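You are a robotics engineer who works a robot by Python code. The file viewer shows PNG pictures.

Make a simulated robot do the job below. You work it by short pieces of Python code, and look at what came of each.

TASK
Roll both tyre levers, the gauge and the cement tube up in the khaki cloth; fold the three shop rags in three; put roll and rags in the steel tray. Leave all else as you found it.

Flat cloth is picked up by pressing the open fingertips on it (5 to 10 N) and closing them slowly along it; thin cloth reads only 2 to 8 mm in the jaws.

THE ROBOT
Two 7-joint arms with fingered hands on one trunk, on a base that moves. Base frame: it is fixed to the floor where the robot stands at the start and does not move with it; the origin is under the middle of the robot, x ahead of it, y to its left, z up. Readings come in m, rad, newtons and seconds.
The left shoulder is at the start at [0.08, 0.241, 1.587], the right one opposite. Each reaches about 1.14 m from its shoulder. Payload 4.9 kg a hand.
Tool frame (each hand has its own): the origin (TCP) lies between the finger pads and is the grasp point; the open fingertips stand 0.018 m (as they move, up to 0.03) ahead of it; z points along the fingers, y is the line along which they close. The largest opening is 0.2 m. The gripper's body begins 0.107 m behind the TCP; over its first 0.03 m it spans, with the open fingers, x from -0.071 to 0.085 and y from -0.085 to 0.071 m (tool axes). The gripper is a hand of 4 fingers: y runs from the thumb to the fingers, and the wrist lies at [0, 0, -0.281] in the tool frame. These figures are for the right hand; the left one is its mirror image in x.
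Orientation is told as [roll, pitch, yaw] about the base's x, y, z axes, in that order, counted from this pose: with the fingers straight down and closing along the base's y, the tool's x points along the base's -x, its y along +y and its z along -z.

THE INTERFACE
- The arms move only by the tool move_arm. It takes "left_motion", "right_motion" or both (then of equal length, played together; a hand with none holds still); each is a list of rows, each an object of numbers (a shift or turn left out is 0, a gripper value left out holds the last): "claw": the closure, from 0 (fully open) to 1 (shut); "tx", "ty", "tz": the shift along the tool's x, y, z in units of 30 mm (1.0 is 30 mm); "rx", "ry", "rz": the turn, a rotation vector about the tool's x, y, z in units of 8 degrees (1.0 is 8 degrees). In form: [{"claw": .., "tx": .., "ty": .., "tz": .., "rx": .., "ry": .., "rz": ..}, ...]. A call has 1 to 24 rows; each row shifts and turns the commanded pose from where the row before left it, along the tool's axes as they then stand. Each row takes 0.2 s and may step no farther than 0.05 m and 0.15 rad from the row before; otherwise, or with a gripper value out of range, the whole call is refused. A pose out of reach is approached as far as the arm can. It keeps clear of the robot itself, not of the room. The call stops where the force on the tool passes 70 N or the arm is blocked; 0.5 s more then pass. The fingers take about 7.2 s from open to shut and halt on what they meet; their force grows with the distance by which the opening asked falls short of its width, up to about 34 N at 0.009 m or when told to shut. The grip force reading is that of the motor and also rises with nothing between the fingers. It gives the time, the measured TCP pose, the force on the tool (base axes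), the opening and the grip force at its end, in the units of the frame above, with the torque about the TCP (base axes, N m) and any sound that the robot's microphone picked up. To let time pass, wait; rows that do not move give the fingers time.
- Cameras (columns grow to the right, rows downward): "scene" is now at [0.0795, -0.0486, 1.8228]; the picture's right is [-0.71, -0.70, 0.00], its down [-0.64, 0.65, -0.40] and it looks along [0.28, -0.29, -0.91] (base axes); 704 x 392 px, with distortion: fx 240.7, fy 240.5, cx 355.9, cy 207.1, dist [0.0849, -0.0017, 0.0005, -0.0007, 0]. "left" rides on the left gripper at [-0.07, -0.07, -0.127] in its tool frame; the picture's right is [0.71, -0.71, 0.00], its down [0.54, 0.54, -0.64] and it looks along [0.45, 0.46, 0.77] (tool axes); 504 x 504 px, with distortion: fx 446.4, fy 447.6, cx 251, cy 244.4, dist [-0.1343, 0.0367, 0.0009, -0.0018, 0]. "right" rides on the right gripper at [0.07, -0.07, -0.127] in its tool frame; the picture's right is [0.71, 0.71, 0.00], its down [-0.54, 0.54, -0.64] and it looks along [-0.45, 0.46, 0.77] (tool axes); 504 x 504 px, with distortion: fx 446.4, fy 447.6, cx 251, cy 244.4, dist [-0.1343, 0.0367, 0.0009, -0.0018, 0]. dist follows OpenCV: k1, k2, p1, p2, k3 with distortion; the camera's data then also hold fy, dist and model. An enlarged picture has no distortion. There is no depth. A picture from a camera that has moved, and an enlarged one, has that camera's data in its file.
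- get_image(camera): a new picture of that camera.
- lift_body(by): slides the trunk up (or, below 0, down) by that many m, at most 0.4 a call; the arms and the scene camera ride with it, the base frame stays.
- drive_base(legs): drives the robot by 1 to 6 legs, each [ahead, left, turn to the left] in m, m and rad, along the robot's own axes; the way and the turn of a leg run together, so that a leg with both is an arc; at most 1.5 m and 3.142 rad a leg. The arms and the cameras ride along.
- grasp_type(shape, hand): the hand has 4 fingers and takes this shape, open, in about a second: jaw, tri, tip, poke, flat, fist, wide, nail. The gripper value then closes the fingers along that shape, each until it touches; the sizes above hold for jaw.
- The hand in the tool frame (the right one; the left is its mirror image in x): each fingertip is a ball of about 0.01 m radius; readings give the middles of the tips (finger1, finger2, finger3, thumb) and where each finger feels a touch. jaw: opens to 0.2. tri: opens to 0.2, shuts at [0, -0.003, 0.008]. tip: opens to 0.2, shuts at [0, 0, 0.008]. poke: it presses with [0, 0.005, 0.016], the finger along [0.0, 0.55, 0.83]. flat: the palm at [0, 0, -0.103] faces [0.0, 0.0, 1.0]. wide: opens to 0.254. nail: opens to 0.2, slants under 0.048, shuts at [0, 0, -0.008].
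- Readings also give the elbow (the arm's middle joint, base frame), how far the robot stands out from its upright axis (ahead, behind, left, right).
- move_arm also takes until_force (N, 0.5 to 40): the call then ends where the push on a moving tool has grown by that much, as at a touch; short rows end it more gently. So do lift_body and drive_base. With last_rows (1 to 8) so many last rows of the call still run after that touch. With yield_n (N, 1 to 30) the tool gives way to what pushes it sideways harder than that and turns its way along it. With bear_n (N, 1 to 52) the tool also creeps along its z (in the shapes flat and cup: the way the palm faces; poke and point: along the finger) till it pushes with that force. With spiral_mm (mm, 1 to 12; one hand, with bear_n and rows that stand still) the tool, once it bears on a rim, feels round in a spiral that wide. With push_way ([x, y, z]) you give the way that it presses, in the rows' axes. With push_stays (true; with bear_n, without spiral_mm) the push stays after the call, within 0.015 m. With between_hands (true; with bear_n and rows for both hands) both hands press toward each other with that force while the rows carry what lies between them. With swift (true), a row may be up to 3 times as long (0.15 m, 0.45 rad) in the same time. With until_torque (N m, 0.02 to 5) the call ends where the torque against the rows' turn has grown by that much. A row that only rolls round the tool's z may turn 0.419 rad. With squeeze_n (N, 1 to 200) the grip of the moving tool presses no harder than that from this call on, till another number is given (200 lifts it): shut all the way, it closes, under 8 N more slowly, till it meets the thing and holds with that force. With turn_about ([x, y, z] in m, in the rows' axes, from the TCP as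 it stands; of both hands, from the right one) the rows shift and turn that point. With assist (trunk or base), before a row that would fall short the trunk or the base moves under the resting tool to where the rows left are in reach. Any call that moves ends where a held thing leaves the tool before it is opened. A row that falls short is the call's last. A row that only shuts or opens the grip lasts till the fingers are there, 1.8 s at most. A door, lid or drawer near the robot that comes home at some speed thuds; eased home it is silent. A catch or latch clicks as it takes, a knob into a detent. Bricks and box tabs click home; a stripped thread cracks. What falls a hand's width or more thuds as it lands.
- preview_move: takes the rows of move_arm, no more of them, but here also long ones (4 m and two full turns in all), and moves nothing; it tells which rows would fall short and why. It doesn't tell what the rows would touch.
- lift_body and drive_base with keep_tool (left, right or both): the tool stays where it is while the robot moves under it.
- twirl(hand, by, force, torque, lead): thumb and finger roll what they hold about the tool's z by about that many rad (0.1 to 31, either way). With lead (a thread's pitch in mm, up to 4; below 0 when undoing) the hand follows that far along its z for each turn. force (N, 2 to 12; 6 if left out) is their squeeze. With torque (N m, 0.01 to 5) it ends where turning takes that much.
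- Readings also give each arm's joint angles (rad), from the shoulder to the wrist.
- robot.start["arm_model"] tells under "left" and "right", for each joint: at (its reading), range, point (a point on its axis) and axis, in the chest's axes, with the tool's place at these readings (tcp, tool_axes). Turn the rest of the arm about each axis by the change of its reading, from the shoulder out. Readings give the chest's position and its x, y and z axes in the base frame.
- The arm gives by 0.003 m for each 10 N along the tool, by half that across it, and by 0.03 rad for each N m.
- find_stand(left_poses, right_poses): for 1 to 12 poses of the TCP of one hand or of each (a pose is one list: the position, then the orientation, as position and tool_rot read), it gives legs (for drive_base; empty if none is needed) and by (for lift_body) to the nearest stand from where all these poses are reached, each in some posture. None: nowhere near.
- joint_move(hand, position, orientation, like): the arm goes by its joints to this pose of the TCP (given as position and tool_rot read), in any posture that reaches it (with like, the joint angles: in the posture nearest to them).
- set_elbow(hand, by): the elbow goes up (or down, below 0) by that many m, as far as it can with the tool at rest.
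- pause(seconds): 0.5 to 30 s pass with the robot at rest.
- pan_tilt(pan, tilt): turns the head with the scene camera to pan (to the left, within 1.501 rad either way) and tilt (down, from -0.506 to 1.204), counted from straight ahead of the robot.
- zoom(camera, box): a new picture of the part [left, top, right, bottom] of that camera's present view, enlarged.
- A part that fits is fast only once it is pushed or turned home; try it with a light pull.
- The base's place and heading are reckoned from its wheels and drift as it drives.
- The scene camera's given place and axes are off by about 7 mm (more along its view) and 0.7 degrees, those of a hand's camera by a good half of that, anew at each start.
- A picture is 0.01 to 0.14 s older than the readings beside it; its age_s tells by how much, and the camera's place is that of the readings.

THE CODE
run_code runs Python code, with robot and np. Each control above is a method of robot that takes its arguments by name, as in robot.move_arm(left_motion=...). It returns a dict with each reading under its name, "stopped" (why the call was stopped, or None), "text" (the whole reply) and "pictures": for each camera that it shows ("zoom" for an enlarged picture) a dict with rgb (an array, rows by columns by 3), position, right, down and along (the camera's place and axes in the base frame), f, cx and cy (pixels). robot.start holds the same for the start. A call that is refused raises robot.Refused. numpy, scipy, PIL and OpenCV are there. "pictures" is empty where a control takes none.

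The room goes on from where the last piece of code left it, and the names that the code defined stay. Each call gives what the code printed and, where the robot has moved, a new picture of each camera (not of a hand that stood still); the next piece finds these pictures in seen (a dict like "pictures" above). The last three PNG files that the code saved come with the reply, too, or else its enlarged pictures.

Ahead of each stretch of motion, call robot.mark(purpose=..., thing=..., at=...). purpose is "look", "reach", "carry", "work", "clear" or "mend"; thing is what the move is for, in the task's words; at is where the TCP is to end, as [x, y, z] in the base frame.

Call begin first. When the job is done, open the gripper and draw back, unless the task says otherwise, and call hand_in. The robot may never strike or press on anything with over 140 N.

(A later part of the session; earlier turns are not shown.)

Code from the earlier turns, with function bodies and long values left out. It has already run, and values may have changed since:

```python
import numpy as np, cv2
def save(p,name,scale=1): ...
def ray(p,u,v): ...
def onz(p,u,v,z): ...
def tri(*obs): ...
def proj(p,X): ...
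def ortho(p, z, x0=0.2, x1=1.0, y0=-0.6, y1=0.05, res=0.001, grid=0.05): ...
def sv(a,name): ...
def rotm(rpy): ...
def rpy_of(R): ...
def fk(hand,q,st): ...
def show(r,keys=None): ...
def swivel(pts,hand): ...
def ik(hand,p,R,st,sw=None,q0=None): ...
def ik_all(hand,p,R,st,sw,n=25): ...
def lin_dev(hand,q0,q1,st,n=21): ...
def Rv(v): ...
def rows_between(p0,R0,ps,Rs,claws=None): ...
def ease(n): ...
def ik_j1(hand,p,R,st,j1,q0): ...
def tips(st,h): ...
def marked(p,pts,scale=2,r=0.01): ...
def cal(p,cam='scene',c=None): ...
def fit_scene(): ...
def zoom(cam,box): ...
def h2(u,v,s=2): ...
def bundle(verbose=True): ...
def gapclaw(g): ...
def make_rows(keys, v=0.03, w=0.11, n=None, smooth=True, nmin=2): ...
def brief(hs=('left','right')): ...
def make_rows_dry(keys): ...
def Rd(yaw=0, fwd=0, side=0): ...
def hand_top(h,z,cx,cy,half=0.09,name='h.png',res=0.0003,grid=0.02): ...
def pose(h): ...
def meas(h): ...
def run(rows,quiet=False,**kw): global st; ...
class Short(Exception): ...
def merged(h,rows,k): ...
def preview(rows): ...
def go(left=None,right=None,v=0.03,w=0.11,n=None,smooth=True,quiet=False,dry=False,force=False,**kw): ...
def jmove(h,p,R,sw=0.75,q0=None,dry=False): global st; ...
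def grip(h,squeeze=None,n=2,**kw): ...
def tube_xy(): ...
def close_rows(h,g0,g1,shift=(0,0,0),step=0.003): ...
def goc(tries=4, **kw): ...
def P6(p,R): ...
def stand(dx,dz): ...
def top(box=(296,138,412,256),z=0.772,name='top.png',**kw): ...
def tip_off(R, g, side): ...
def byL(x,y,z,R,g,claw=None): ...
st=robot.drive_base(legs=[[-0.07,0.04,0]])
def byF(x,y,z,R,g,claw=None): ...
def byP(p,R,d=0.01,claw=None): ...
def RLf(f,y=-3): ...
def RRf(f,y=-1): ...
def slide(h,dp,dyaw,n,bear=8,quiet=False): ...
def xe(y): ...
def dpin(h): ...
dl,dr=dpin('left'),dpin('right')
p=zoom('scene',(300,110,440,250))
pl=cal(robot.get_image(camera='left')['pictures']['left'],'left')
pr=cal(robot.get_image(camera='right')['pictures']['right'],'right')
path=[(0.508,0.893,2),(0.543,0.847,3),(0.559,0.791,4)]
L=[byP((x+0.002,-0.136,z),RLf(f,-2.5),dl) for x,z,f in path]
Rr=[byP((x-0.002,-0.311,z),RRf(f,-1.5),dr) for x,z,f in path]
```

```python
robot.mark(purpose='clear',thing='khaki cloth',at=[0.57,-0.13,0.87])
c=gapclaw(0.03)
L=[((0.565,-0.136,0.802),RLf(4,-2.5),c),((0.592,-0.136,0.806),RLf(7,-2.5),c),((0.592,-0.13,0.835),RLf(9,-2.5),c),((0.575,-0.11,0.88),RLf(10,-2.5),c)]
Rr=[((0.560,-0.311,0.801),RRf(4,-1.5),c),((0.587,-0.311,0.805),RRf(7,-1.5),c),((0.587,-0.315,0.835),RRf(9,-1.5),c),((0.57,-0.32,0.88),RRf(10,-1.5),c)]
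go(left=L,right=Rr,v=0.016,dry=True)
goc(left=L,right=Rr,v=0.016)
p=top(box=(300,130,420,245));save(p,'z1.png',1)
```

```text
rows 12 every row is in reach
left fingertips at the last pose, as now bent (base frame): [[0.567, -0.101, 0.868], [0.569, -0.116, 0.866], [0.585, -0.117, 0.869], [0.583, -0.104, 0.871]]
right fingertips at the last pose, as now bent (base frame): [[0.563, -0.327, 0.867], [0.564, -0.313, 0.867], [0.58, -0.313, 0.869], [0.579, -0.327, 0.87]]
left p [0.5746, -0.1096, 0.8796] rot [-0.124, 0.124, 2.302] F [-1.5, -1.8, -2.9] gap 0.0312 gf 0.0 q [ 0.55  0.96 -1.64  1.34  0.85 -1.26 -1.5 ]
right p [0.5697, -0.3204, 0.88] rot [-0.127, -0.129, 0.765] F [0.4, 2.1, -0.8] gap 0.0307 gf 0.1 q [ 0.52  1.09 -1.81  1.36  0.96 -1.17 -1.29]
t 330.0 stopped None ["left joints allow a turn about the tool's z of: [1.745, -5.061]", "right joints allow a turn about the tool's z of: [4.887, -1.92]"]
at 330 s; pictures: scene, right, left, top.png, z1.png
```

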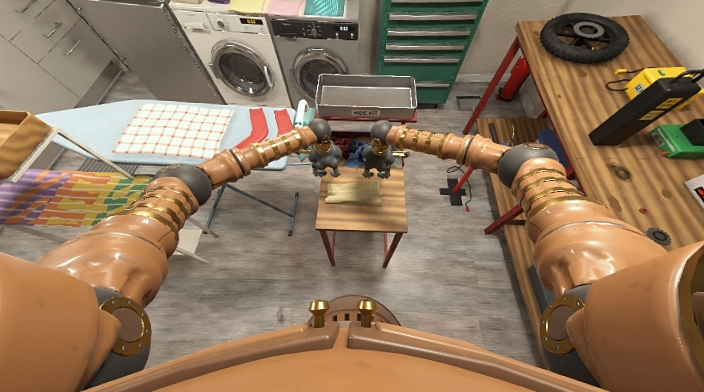

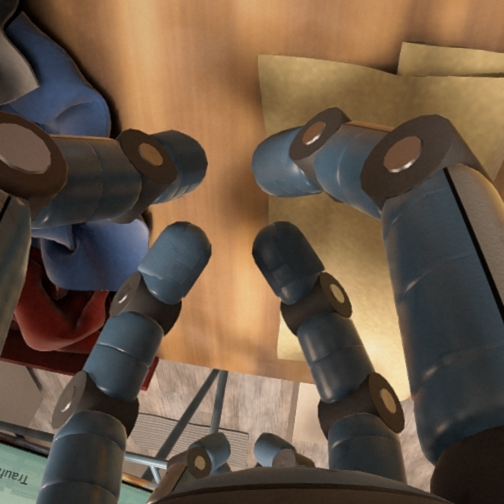

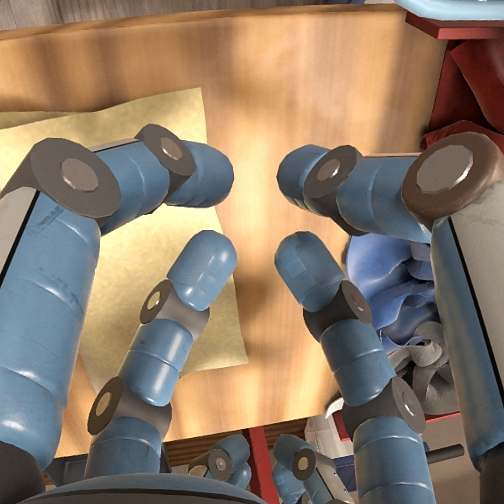

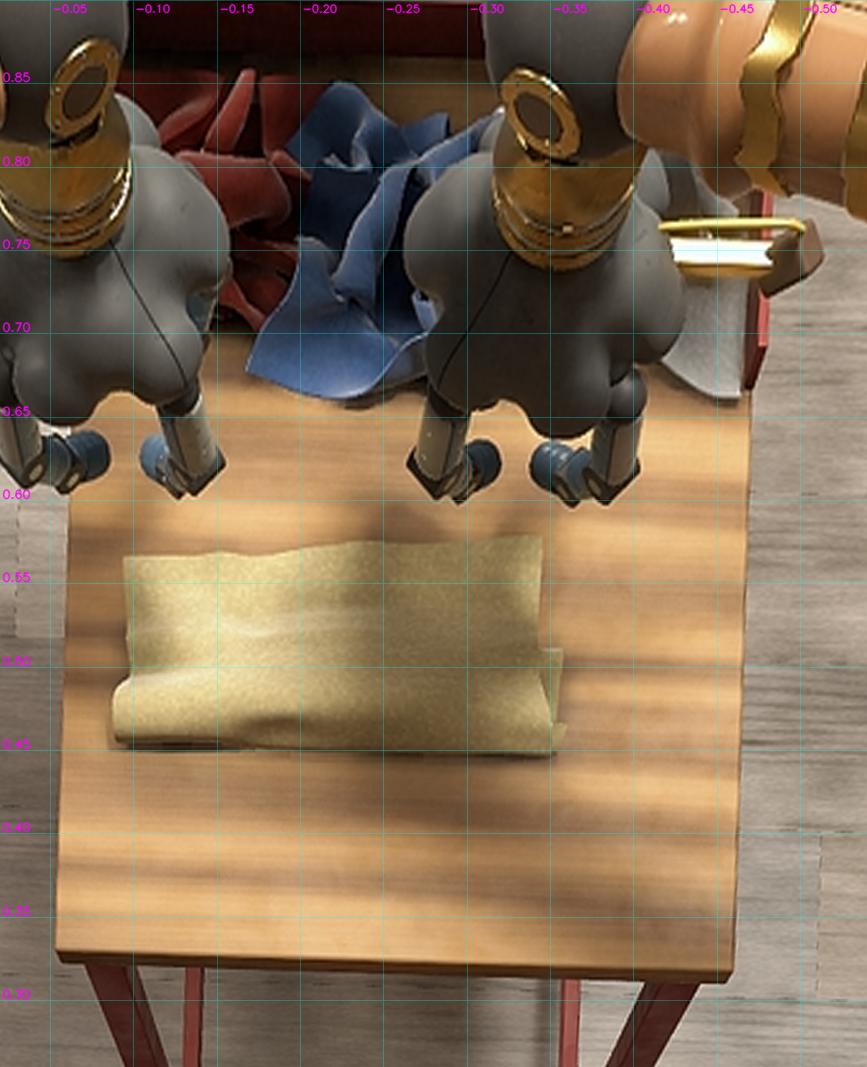

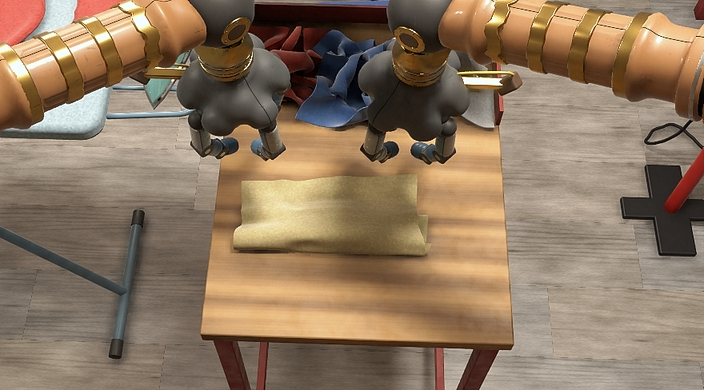

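```python
pT0=zoom('scene',(305,58,431,128));save(pT0,'z1.png',1)
for h in('left','right'): print(h,[np.round(j['range'],2).tolist() for j in robot.start['arm_model'][h]['joints']] if 'joints' in robot.start['arm_model'][h] else robot.start['arm_model'][h].keys())
print({k:st[k] for k in st if 'stand' in k or 'robot' in k or 'trunk' in k})
for dx in(0.1,0.18,0.24):
  for dz in(0,0.07,0.15):
    out=[]
    for p,R in(((0.48,-0.218,0.79),Rd(45,2)),((0.82,-0.27,1.09),Rd(45,0)),((0.82,-0.27,1.09),Rd(45,10)),((0.74,-0.27,1.2),Rd(45,10))):
        q,e,_=ik('right',np.array(p),R,stand(dx,dz),0.75,st['right_joint angles']);out.append((np.round(q,2).tolist(),np.round(e,3)))
    print(dx,dz);[print('   ',o) for o in out]
```

```text
left dict_keys(['at', 'range', 'point', 'axis', 'slides', 'tcp', 'tool_axes'])
right dict_keys(['at', 'range', 'point', 'axis', 'slides', 'tcp', 'tool_axes'])
{'trunk travel left (down, up)': [-0.536, 0.304], 'robot x, y, heading': [-0.1785, -0.2208, 0.005], 'stands out': [0.81, 0.3, 0.48, 0.48]}
0.1 0
    ([0.56, 0.54, -1.57, 1.49, 0.52, -1.48, -1.37], np.float64(0.0))
    ([-0.02, 1.2, -0.8, 0.58, 0.74, -1.62, -1.92], np.float64(0.0))
    ([0.11, 1.06, -0.87, 0.96, 0.65, -1.6, -1.79], np.float64(0.0))
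    ([0.24, 1.05, -0.9, 1.4, 0.73, -1.91, -1.6], np.float64(0.0))
0.1 0.07
    ([0.48, 0.51, -1.54, 1.3, 0.49, -1.33, -1.42], np.float64(0.0))
    ([-0.12, 1.21, -0.78, 0.3, 0.73, -1.43, -2.02], np.float64(0.0))
    ([0.08, 1.02, -0.88, 0.85, 0.63, -1.48, -1.82], np.float64(0.0))
    ([0.26, 0.97, -0.95, 1.37, 0.68, -1.81, -1.62], np.float64(0.0))
0.1 0.15
    ([0.29, 0.47, -1.39, 1.0, 0.48, -1.12, -1.48], np.float64(0.0))
    ([-0.16, 1.15, -0.66, 0.19, 0.61, -1.27, -2.06], np.float64(0.024))
    ([0.01, 1.0, -0.86, 0.63, 0.61, -1.3, -1.87], np.float64(0.0))
    ([0.27, 0.9, -1.0, 1.3, 0.63, -1.68, -1.65], np.float64(0.0))
0.18 0
    ([0.75, 0.53, -1.85, 1.68, 0.48, -1.51, -1.24], np.float64(0.0))
    ([0.18, 1.01, -0.91, 1.13, 0.76, -1.81, -1.7], np.float64(0.0))
    ([0.27, 0.93, -0.97, 1.34, 0.65, -1.75, -1.64], np.float64(0.0))
    ([0.36, 0.98, -1.01, 1.69, 0.79, -2.0, -1.44], np.float64(0.0))
0.18 0.07
    ([0.71, 0.49, -1.84, 1.49, 0.44, -1.36, -1.28], np.float64(0.0))
    ([0.16, 0.96, -0.93, 1.04, 0.72, -1.7, -1.74], np.float64(0.0))
    ([0.26, 0.88, -1.01, 1.26, 0.61, -1.63, -1.66], np.float64(0.0))
    ([0.38, 0.89, -1.05, 1.66, 0.7, -1.91, -1.49], np.float64(0.0))
0.18 0.15
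    ([0.57, 0.43, -1.75, 1.23, 0.43, -1.17, -1.33], np.float64(0.0))
    ([0.11, 0.91, -0.93, 0.88, 0.69, -1.54, -1.8], np.float64(0.0))
    ([0.23, 0.82, -1.03, 1.13, 0.57, -1.48, -1.7], np.float64(0.0))
    ([0.41, 0.81, -1.12, 1.59, 0.62, -1.78, -1.53], np.float64(0.0))
0.24 0
    ([0.87, 0.54, -2.04, 1.79, 0.44, -1.52, -1.13], np.float64(0.0))
    ([0.28, 0.92, -0.99, 1.39, 0.78, -1.9, -1.58], np.float64(0.0))
    ([0.36, 0.86, -1.06, 1.56, 0.66, -1.83, -1.54], np.float64(0.0))
    ([0.46, 1.01, -1.15, 1.87, 0.91, -2.0, -1.27], np.float64(0.001))
0.24 0.07
    ([0.84, 0.49, -2.05, 1.61, 0.41, -1.37, -1.16], np.float64(0.0))
    ([0.28, 0.86, -1.03, 1.31, 0.73, -1.78, -1.62], np.float64(0.0))
    ([0.38, 0.8, -1.11, 1.49, 0.6, -1.71, -1.57], np.float64(0.0))
    ([0.45, 0.83, -1.13, 1.84, 0.71, -1.98, -1.4], np.float64(0.0))
0.24 0.15
    ([0.74, 0.43, -2.0, 1.36, 0.39, -1.19, -1.21], np.float64(0.0))
    ([0.26, 0.81, -1.05, 1.19, 0.68, -1.64, -1.67], np.float64(0.0))
    ([0.37, 0.74, -1.15, 1.37, 0.55, -1.56, -1.6], np.float64(0.0))
    ([0.51, 0.75, -1.23, 1.78, 0.62, -1.85, -1.44], np.float64(0.0))
at 330 s; pictures: z1.png
```

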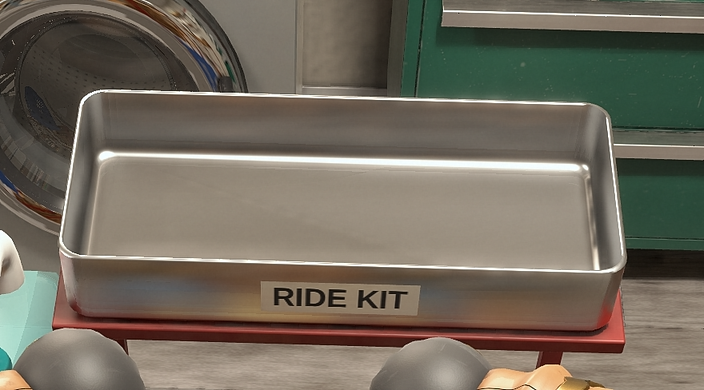

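```python
robot.mark(purpose='reach',thing='roll',at=[0.479,-0.218,0.835])
go(left=[((0.50,-0.05,0.91),RLf(10,-2.5),None),((0.40,-0.0,0.94),RLf(12,-2.5),None)],
   right=[((0.515,-0.265,0.875),RRf(5,-1.2),gapclaw(0.075)),((0.479,-0.218,0.835),RRf(2,-1),gapclaw(0.117))],v=0.02)
print(tips(st,'right'))
p=hand_top('right',0.785,0.49,-0.225,half=0.15,res=0.0004)
p=top(box=(300,130,420,245),z=0.78,x0=0.4,x1=0.62,y0=-0.4,y1=-0.04,res=0.0004)
```

```text
left p [0.3994, 0.0002, 0.9397] rot [-0.145, 0.148, 2.299] F [-2.6, -1.4, -3.0] gap 0.0312 gf 0.1 q [ 1.13  0.98 -1.94  2.02  0.71 -1.42 -1.38]
right p [0.48, -0.2169, 0.8347] rot [-0.033, -0.031, 0.763] F [-0.4, 0.1, 0.6] gap 0.1162 gf 0.0 q [ 0.35  1.   -1.81  1.32  1.   -1.22 -1.18]
t 333.6 stopped None ["left joints allow a turn about the tool's z of: [2.443, -5.236]", "right joints allow a turn about the tool's z of: [4.712, -1.92]"]
[[ 0.4314 -0.264   0.825 ]
 [ 0.4331 -0.1672  0.8243]
 [ 0.5293 -0.1702  0.8293]
 [ 0.5277 -0.265   0.8288]]
at 334 s; pictures: scene, right, left, h.png, top.png
```

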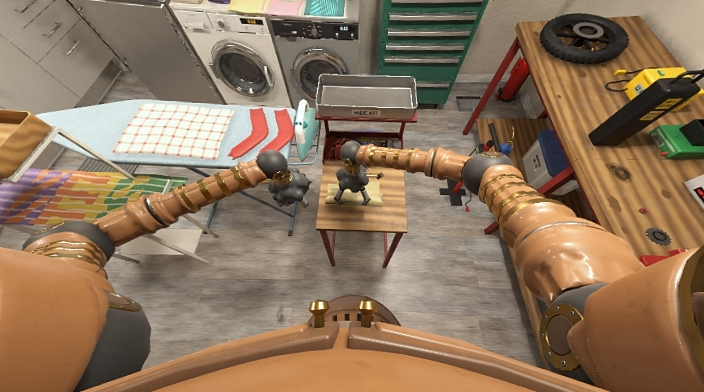

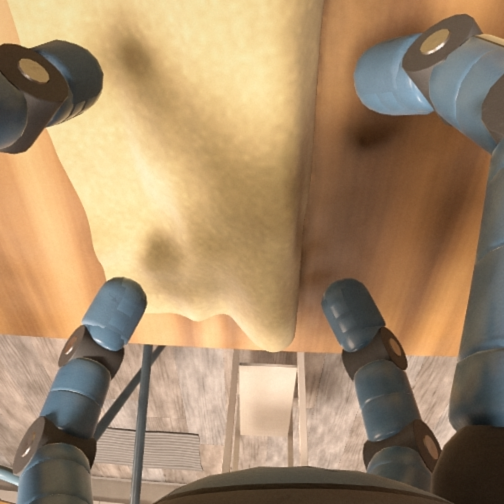

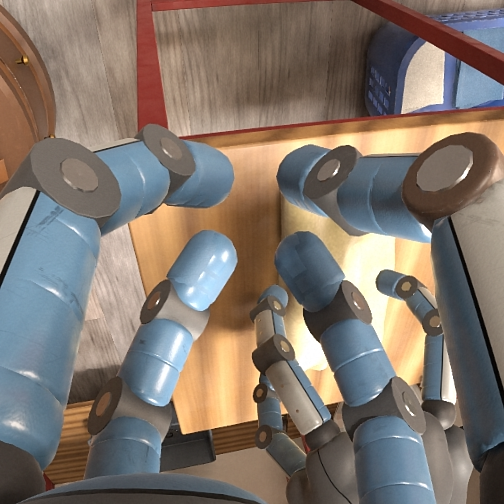

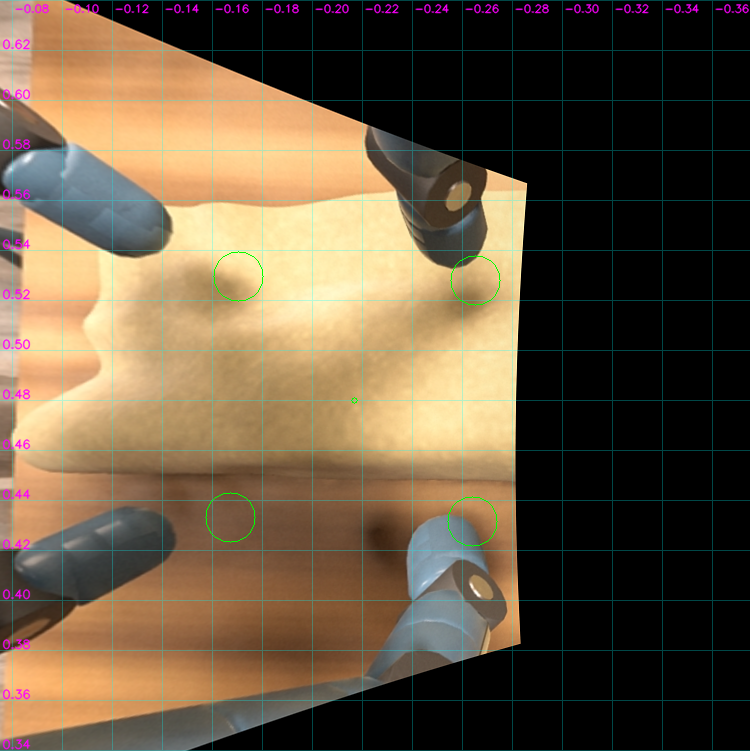

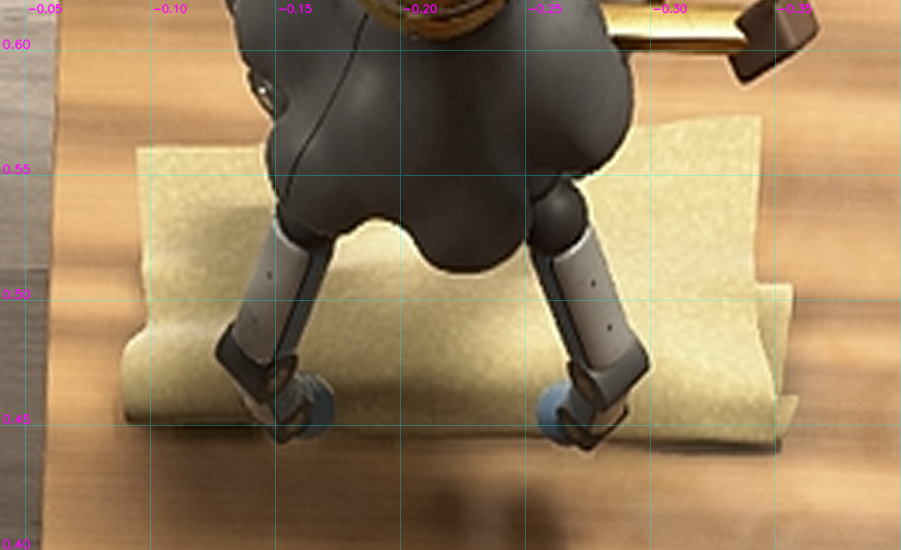

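```python
robot.mark(purpose='reach',thing='roll',at=[0.481,-0.218,0.7905])
go(right=[((0.481,-0.218,0.7905),RRf(0.7,-1),None)],v=0.012)
print(tips(st,'right'))
r0=cal(robot.get_image(camera='right')['pictures']['right'],'right')
grip('right',8,n=3)
print(tips(st,'right'),st.get('right_touch'))
r1=cal(robot.get_image(camera='right')['pictures']['right'],'right')
l1=cal(robot.get_image(camera='left')['pictures']['left'],'left')
sv(np.hstack([r0['rgb'],r1['rgb']]),'h.png')
p=zoom('scene',(318,160,398,225));save(p,'z1.png',1)
```

```text
right p [0.4816, -0.2184, 0.7911] rot [-0.012, -0.012, 0.763] F [0.8, 0.3, 2.6] gap 0.1162 gf 0.0 q [ 0.3   0.96 -1.79  1.18  1.02 -1.17 -1.26]
t 335.6 stopped None ["right joints allow a turn about the tool's z of: [4.712, -1.745]"]
[[ 0.4327 -0.2655  0.7827]
 [ 0.4344 -0.1687  0.7822]
 [ 0.5307 -0.1717  0.7844]
 [ 0.5291 -0.2665  0.7837]]
right p [0.4819, -0.2191, 0.7929] rot [-0.01, -0.012, 0.763] F [0.4, 1.9, 6.9] gap 0.0547 gf 8.3 q [ 0.3   0.96 -1.79  1.18  1.02 -1.17 -1.26]
t 339.3 stopped None ['left_mean force: [-2.61, -1.43, -2.9]', 'right_mean force: [0.67, 0.84, 3.7]', 'right_touch: [[0.0285, 0.0011, 0.0134], [-0.0013, 0.0348, 0.0139], [-0.0413, 0.0019, 0.0094], -]', "right joints allow a turn about the tool's z of: [4.712, -1.745]"]
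[[ 0.4546 -0.2384  0.785 ]
 [ 0.4533 -0.1937  0.7855]
 [ 0.5196 -0.1883  0.7856]
 [ 0.5052 -0.2432  0.7851]] [[0.0285, 0.0011, 0.0134], [-0.0013, 0.0348, 0.0139], [-0.0413, 0.0019, 0.0094], None]
at 339 s; pictures: scene, right, h.png, z1.png
```

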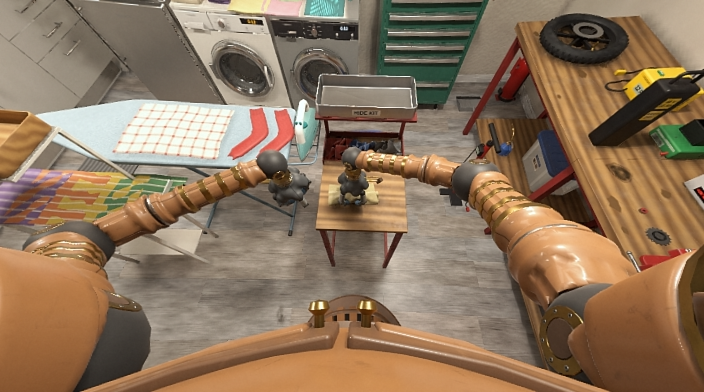

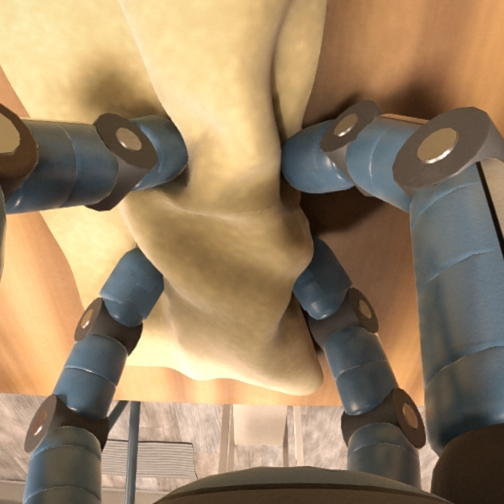

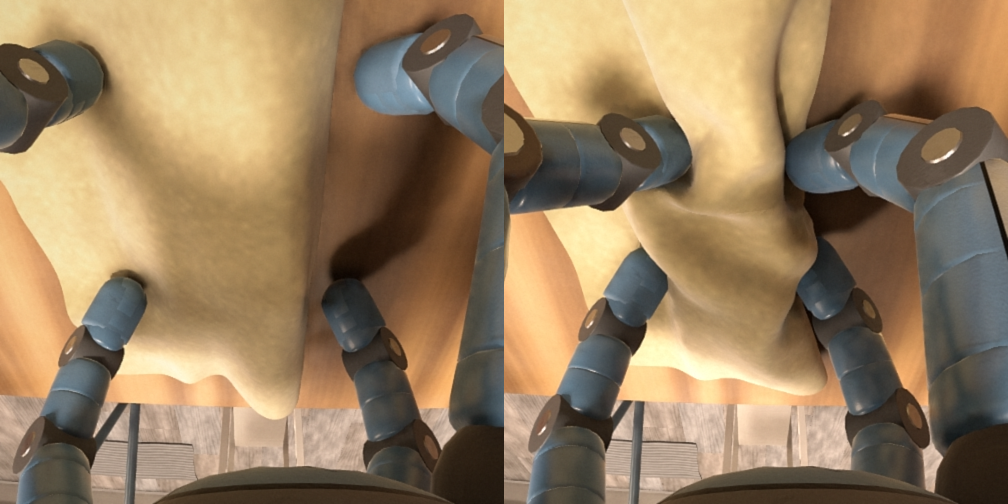

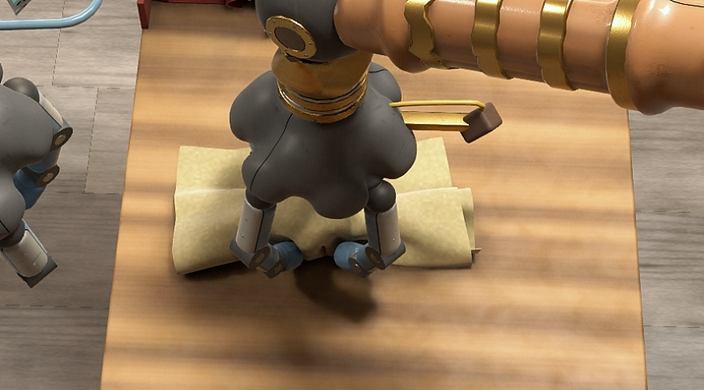

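```python
robot.mark(purpose='carry',thing='roll',at=[0.481,-0.218,0.818])
goc(right=[((0.481,-0.218,0.818),RRf(0.7,-1),None)],v=0.005)
print(tips(st,'right'),st.get('right_touch'))
p=zoom('scene',(318,160,398,225));save(p,'z1.png',1)
l1=cal(robot.get_image(camera='left')['pictures']['left'],'left');save(l1,'h.png',1.5)
```

```text
right p [0.4807, -0.2193, 0.8191] rot [-0.014, -0.012, 0.761] F [-1.5, -0.3, -1.8] gap 0.0432 gf 8.3 q [ 0.33  0.99 -1.8   1.26  1.03 -1.2  -1.22]
t 341.3 stopped None ["right joints allow a turn about the tool's z of: [4.712, -1.745]"]
[[ 0.4676 -0.2317  0.8153]
 [ 0.4615 -0.1992  0.8144]
 [ 0.5055 -0.1968  0.8145]
 [ 0.4956 -0.235   0.8144]] None
at 342 s; pictures: scene, right, z1.png, h.png
```

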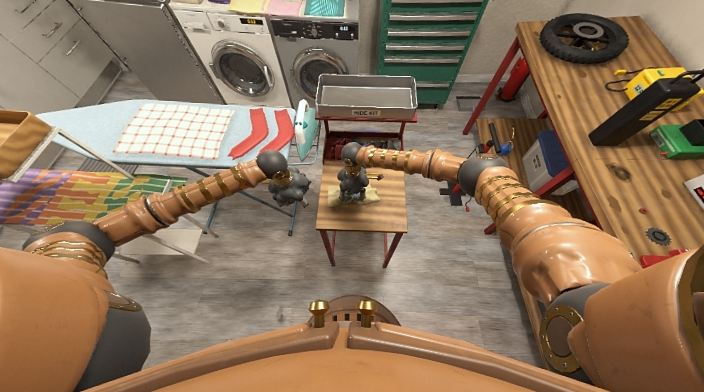

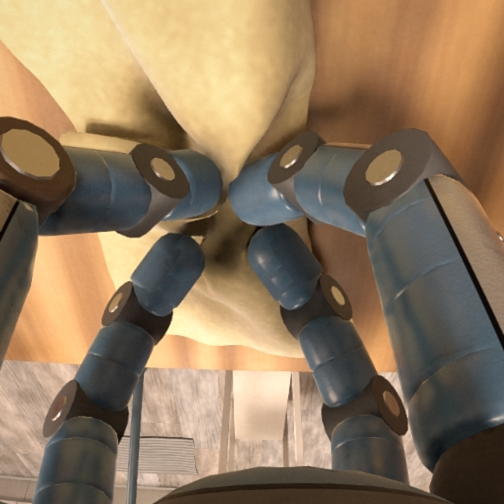

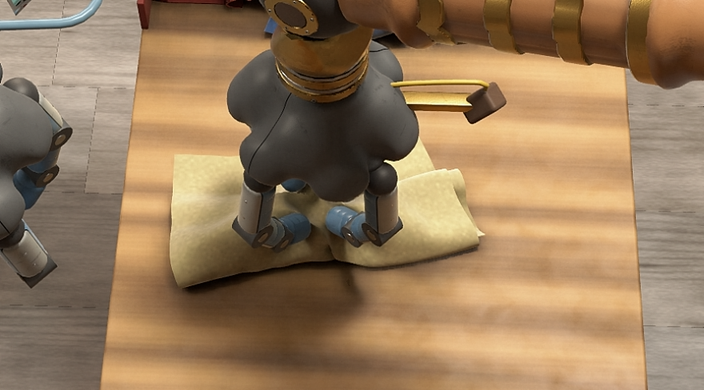

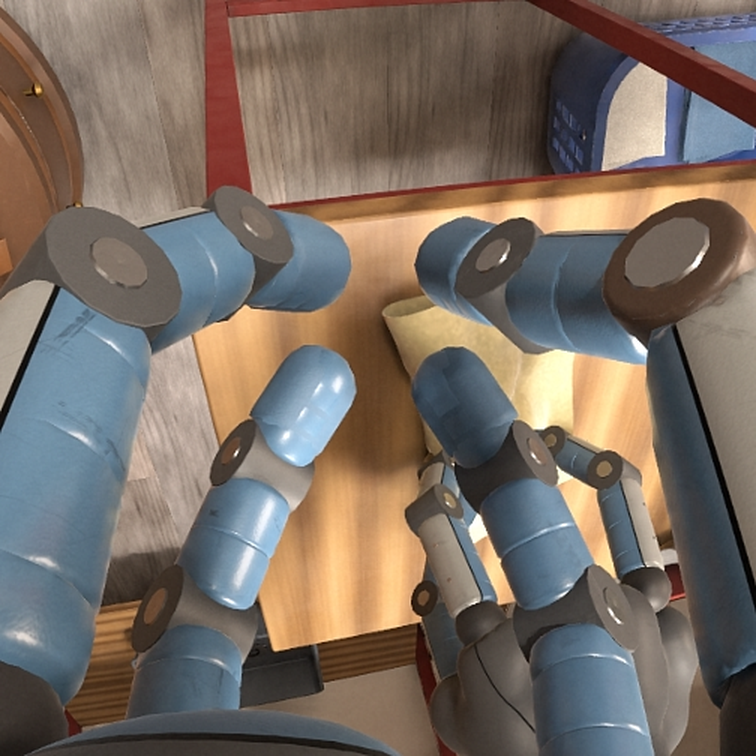

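```python
pz=zoom('left',(230,170,430,370));save(pz,'a.png',1.3)
pr=zoom('right',(80,60,380,360));save(pr,'b.png',1.3)
p=zoom('scene',(328,178,388,213));save(p,'z1.png',1.4)
print(st['text'])
```

```text
time_s: 341.3
left_position: [0.3993, 0.0002, 0.9399]
left_tool_rot: [-0.145, 0.148, 2.299]
left_wrist_force: [-2.4, -1.2, -2.9]
left_torque: [0.16, -0.52, -0.07]
left_finger_gap: 0.0312
left_gripper_force: 0.0
left_shape: jaw
left_fingertips: [[-0.0248, 0.0005, 0.0082], [0.0, 0.0251, 0.0082], [0.0253, 0.0005, 0.0076], [0.0007, -0.0252, 0.0084]]
left_joint angles: [1.131, 0.983, -1.943, 2.016, 0.714, -1.415, -1.382]
left_elbow: [0.089, 0.333, 1.257]
right_position: [0.4807, -0.2193, 0.8191]
right_tool_rot: [-0.014, -0.012, 0.761]
right_wrist_force: [-1.5, -0.3, -1.8]
right_torque: [0.08, -0.16, -0.16]
right_finger_gap: 0.0432
right_gripper_force: 8.3
right_shape: jaw
right_fingertips: [[0.0181, 0.0001, 0.0036], [0.0001, 0.0278, 0.0043], [-0.0334, -0.0007, 0.005], [0.0001, -0.0216, 0.005]]
right_joint angles: [0.332, 0.991, -1.801, 1.262, 1.031, -1.204, -1.223]
right_elbow: [0.266, -0.543, 1.266]
right joints allow a turn about the tool's z of: [4.712, -1.745]
trunk travel left (down, up): [-0.536, 0.304]
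robot x, y, heading: [-0.1785, -0.2208, 0.005]
stands out: [0.73, 0.3, 0.64, 0.4]
chest position: [-0.171, -0.2206, 1.5183]
chest axes: [[1.0, 0.0059, -0.0044], [-0.0059, 1.0, -0.0011], [0.0044, 0.0011, 1.0]]
head pan, tilt: [-0.002, 1.098]
at 345 s; pictures: a.png, b.png, z1.png
```

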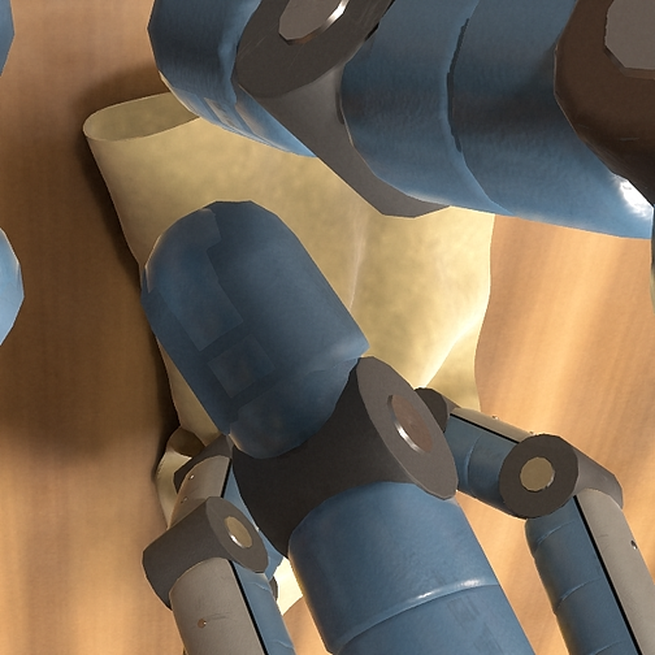

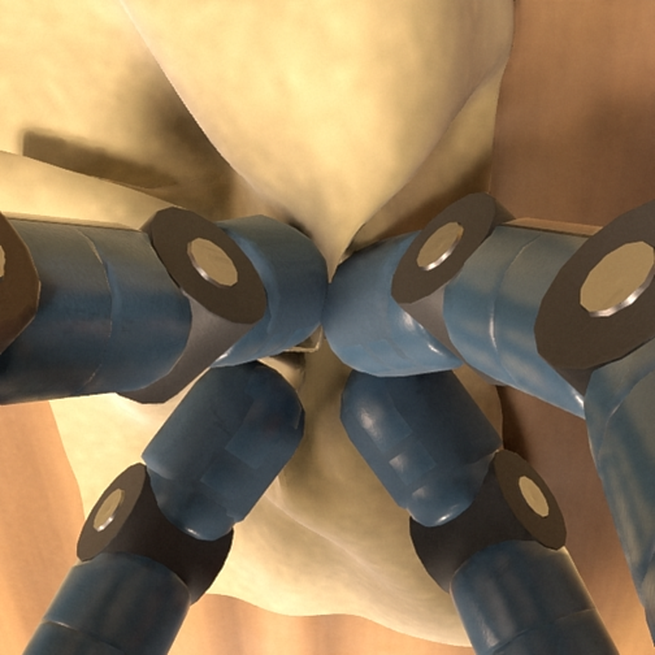

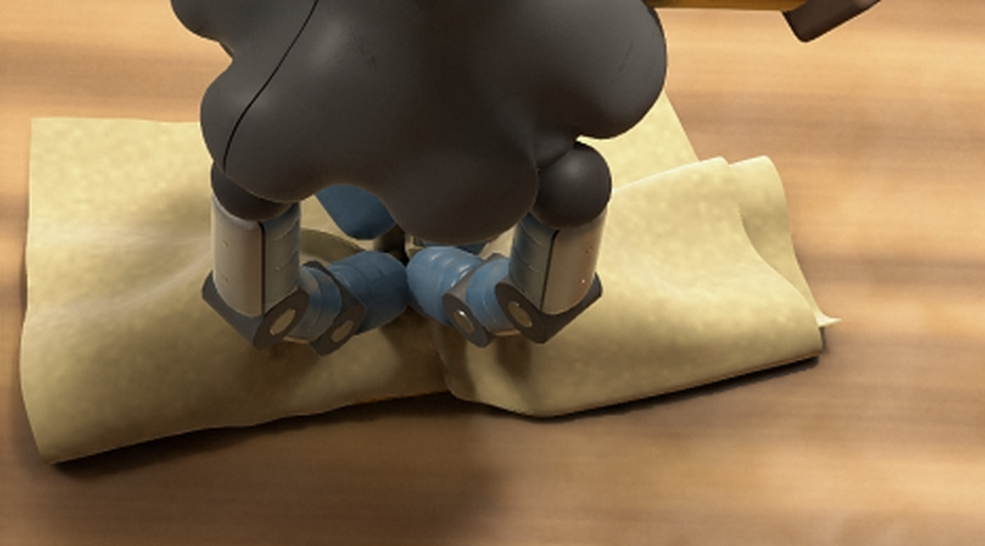

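```python
st=robot.pause(seconds=0.5);brief(['right']);print(tips(st,'right'),st.get('right_touch'),st['right_fingertips'])
r1=cal(robot.get_image(camera='right')['pictures']['right'],'right');sv(marked(r1,tips(st,'right'),2),'h.png')
p=top(box=(318,160,398,225),z=0.78,x0=0.4,x1=0.62,y0=-0.4,y1=-0.04,res=0.0004)
```

```text
right p [0.4806, -0.2193, 0.819] rot [-0.012, -0.012, 0.761] F [-1.4, -0.3, -1.7] gap 0.024 gf 7.8 q [ 0.33  0.99 -1.8   1.26  1.03 -1.2  -1.23]
t 345.2 stopped None ['left_mean force: [-2.57, -1.46, -2.85]', 'right_mean force: [-1.47, -0.27, -1.66]']
[[ 0.4729 -0.2248  0.8143]
 [ 0.4689 -0.2076  0.8156]
 [ 0.4957 -0.2055  0.8164]
 [ 0.4899 -0.2291  0.814 ]] None [[0.0094, 0.0014, 0.0046], [0.0004, 0.0166, 0.0032], [-0.0204, -0.0004, 0.0029], [0.0001, -0.0134, 0.0052]]
at 345 s; pictures: scene, right, h.png, top.png
```

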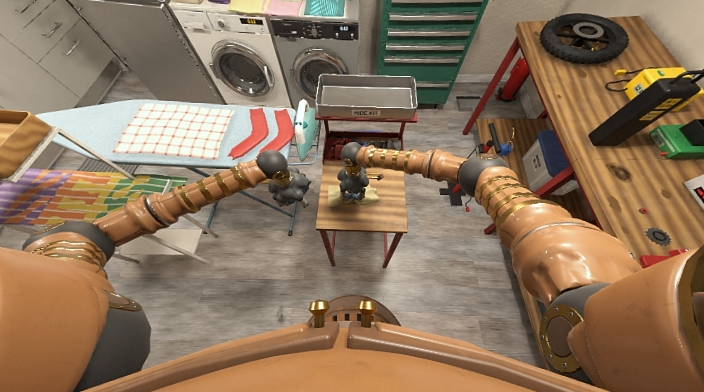

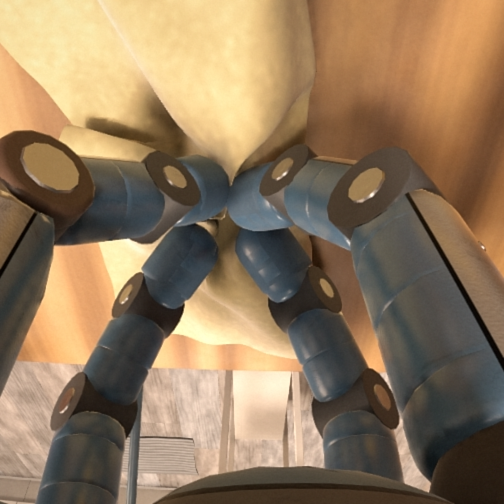

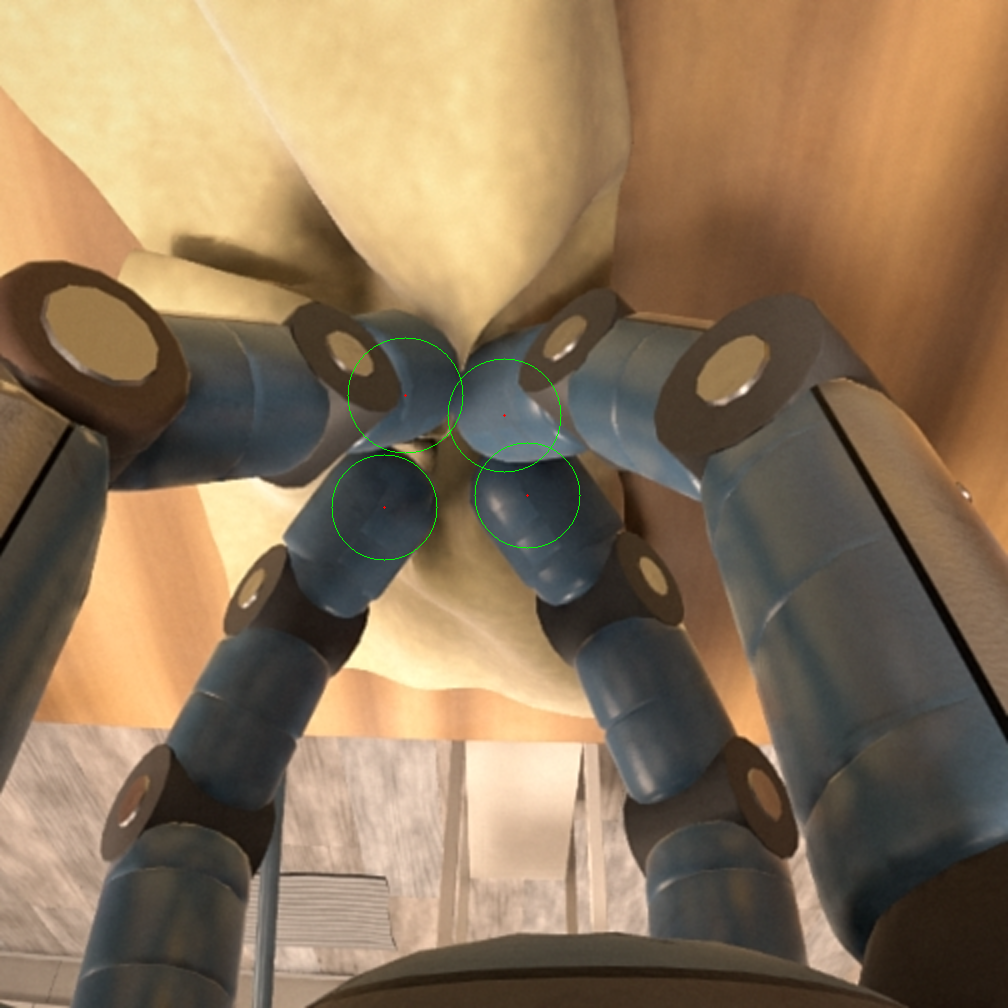

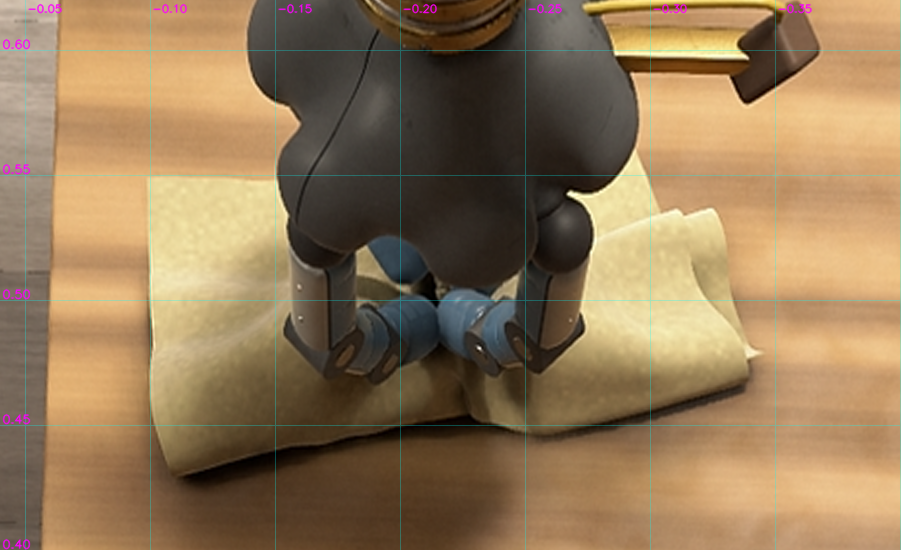

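```python
robot.mark(purpose='look',thing='roll',at=[0.48,-0.02,0.815])
k=[((0.45,0.0,0.87),Rd(135,6,-20),gapclaw(0.07)),((0.48,-0.02,0.815),Rd(135,0,-32),gapclaw(0.10))]
go(left=k,v=0.025,dry=True)
go(left=k,v=0.025)
l1=cal(robot.get_image(camera='left')['pictures']['left'],'left');save(l1,'h.png',1.5)
print(proj(l1,np.array([[0.48,-0.10,0.78]])))
```

```text
rows 10 every row is in reach
left fingertips at the last pose, as now bent (base frame): [[0.462, -0.009, 0.799], [0.462, -0.039, 0.818], [0.497, -0.039, 0.818], [0.497, -0.009, 0.799]]
left p [0.4793, -0.0198, 0.8153] rot [0.415, 0.382, 2.435] F [-1.3, 2.8, -2.7] gap 0.1006 gf 0.0 q [ 0.98  0.8  -1.69  1.26  1.41 -1.09 -2.15]
t 347.7 stopped None ["left joints allow a turn about the tool's z of: [0.698, -5.236]"]
[[255.3978 219.6122]]
at 348 s; pictures: scene, left, h.png
```

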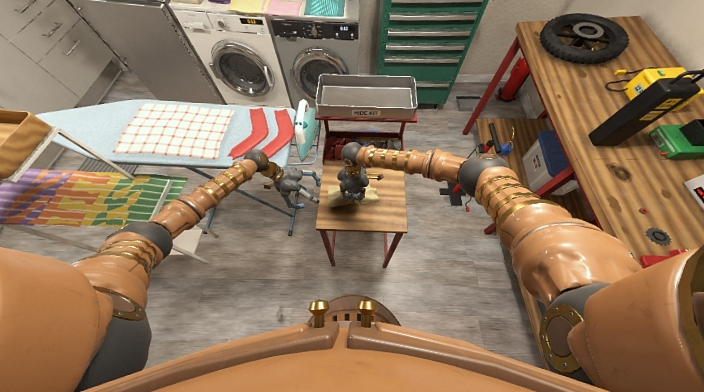

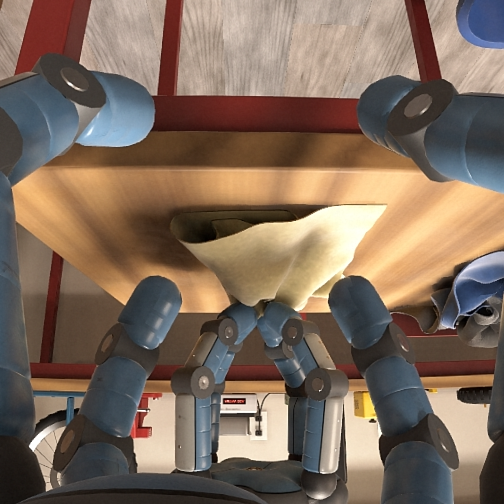

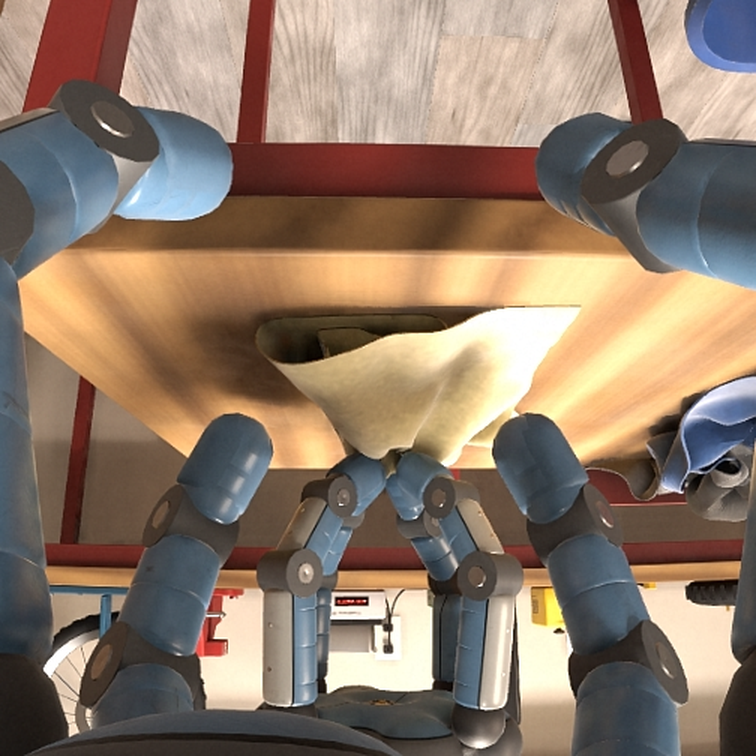

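```python
def endview(box=(150,170,410,340),name='a.png',gam=0.55,s=1.8,cam='left'):
    p=zoom(cam,box);im=p['rgb'][::-1,::-1].astype(float)/255
    sv(cv2.resize((im**gam*255).astype(np.uint8),None,fx=s,fy=s,interpolation=cv2.INTER_CUBIC),name);return p
e0=endview();e1=endview((160,190,320,270),'b.png',0.45,2)
```

```text
at 348 s; pictures: a.png, b.png
```

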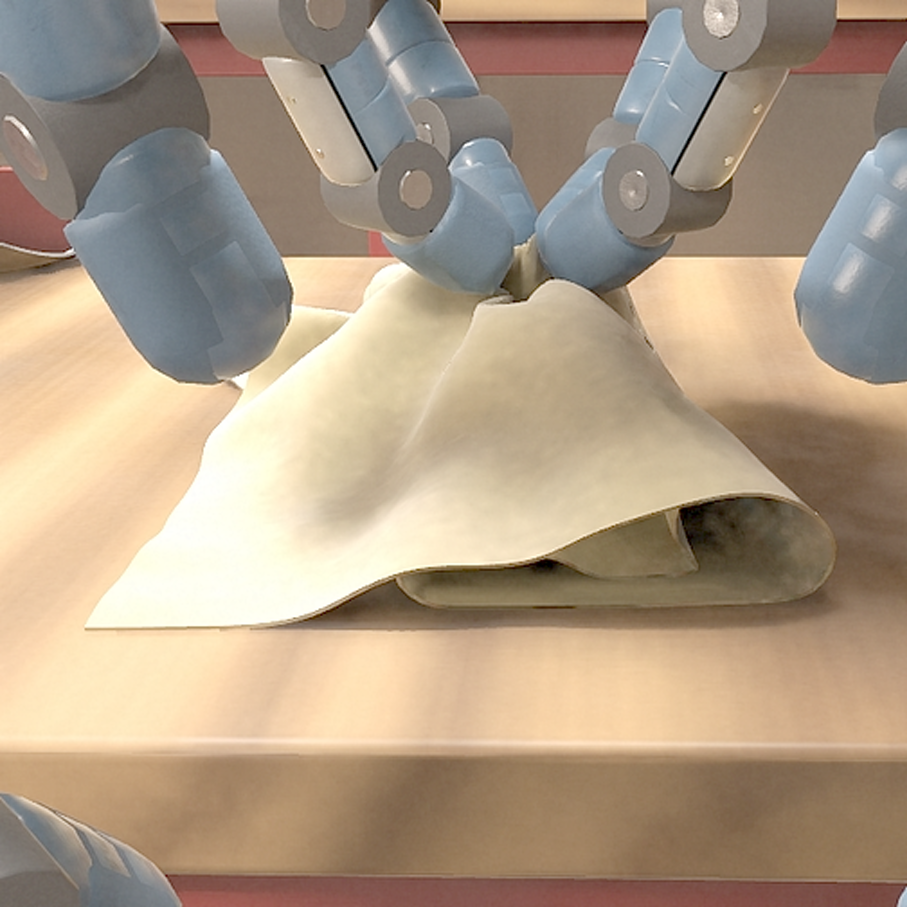

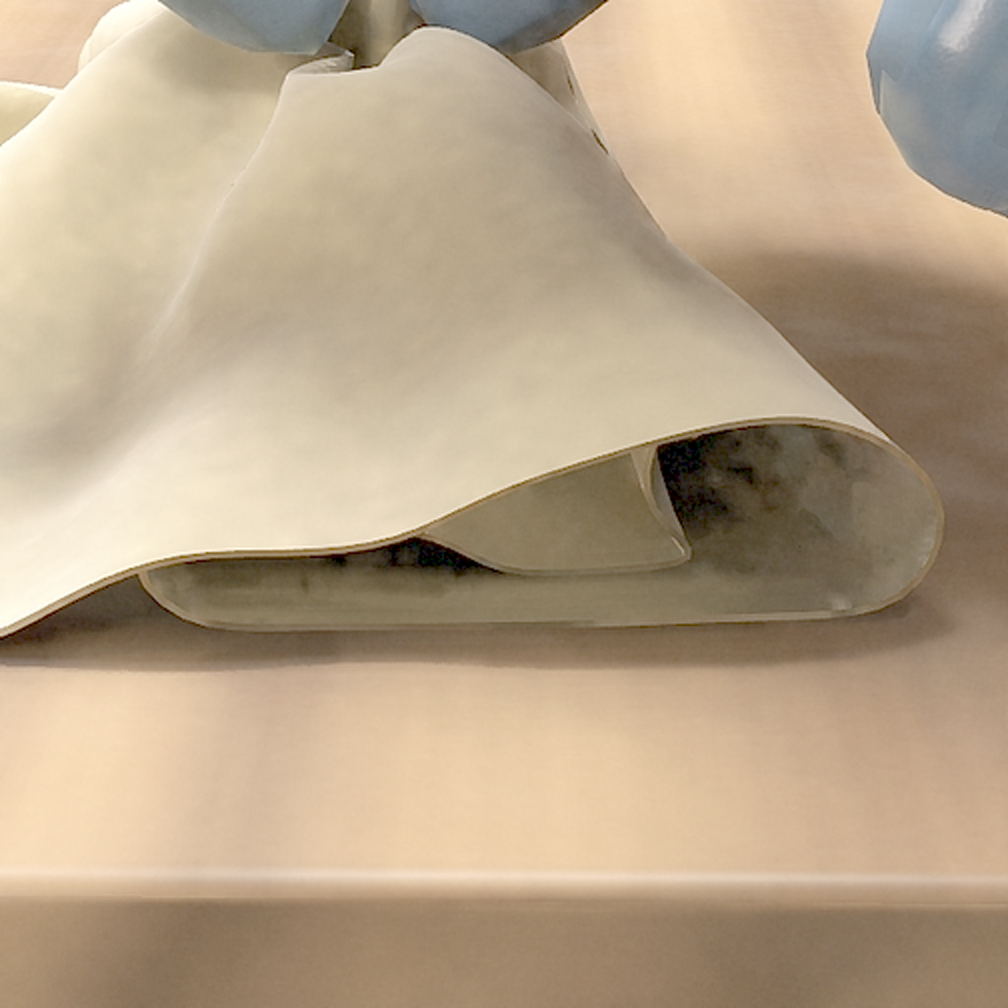

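```python
robot.mark(purpose='carry',thing='roll',at=[0.481,-0.218,0.838])
goc(right=[((0.481,-0.218,0.838),RRf(0.7,-1),None)],v=0.005)
print(tips(st,'right'),st.get('right_touch'))
e0=endview((130,170,410,360));p=zoom('scene',(328,173,388,213));save(p,'z1.png',1.4)
```

```text
right p [0.4813, -0.218, 0.8377] rot [-0.014, -0.012, 0.761] F [-0.1, 0.7, -2.1] gap 0.0218 gf 3.3 q [ 0.35  1.01 -1.79  1.31  1.03 -1.24 -1.21]
t 349.4 stopped None ["right joints allow a turn about the tool's z of: [4.712, -1.92]"]
[[ 0.4723 -0.2266  0.8313]
 [ 0.4666 -0.2029  0.8319]
 [ 0.5007 -0.199   0.8317]
 [ 0.4919 -0.2285  0.8308]] None
at 350 s; pictures: scene, right, a.png, z1.png
```

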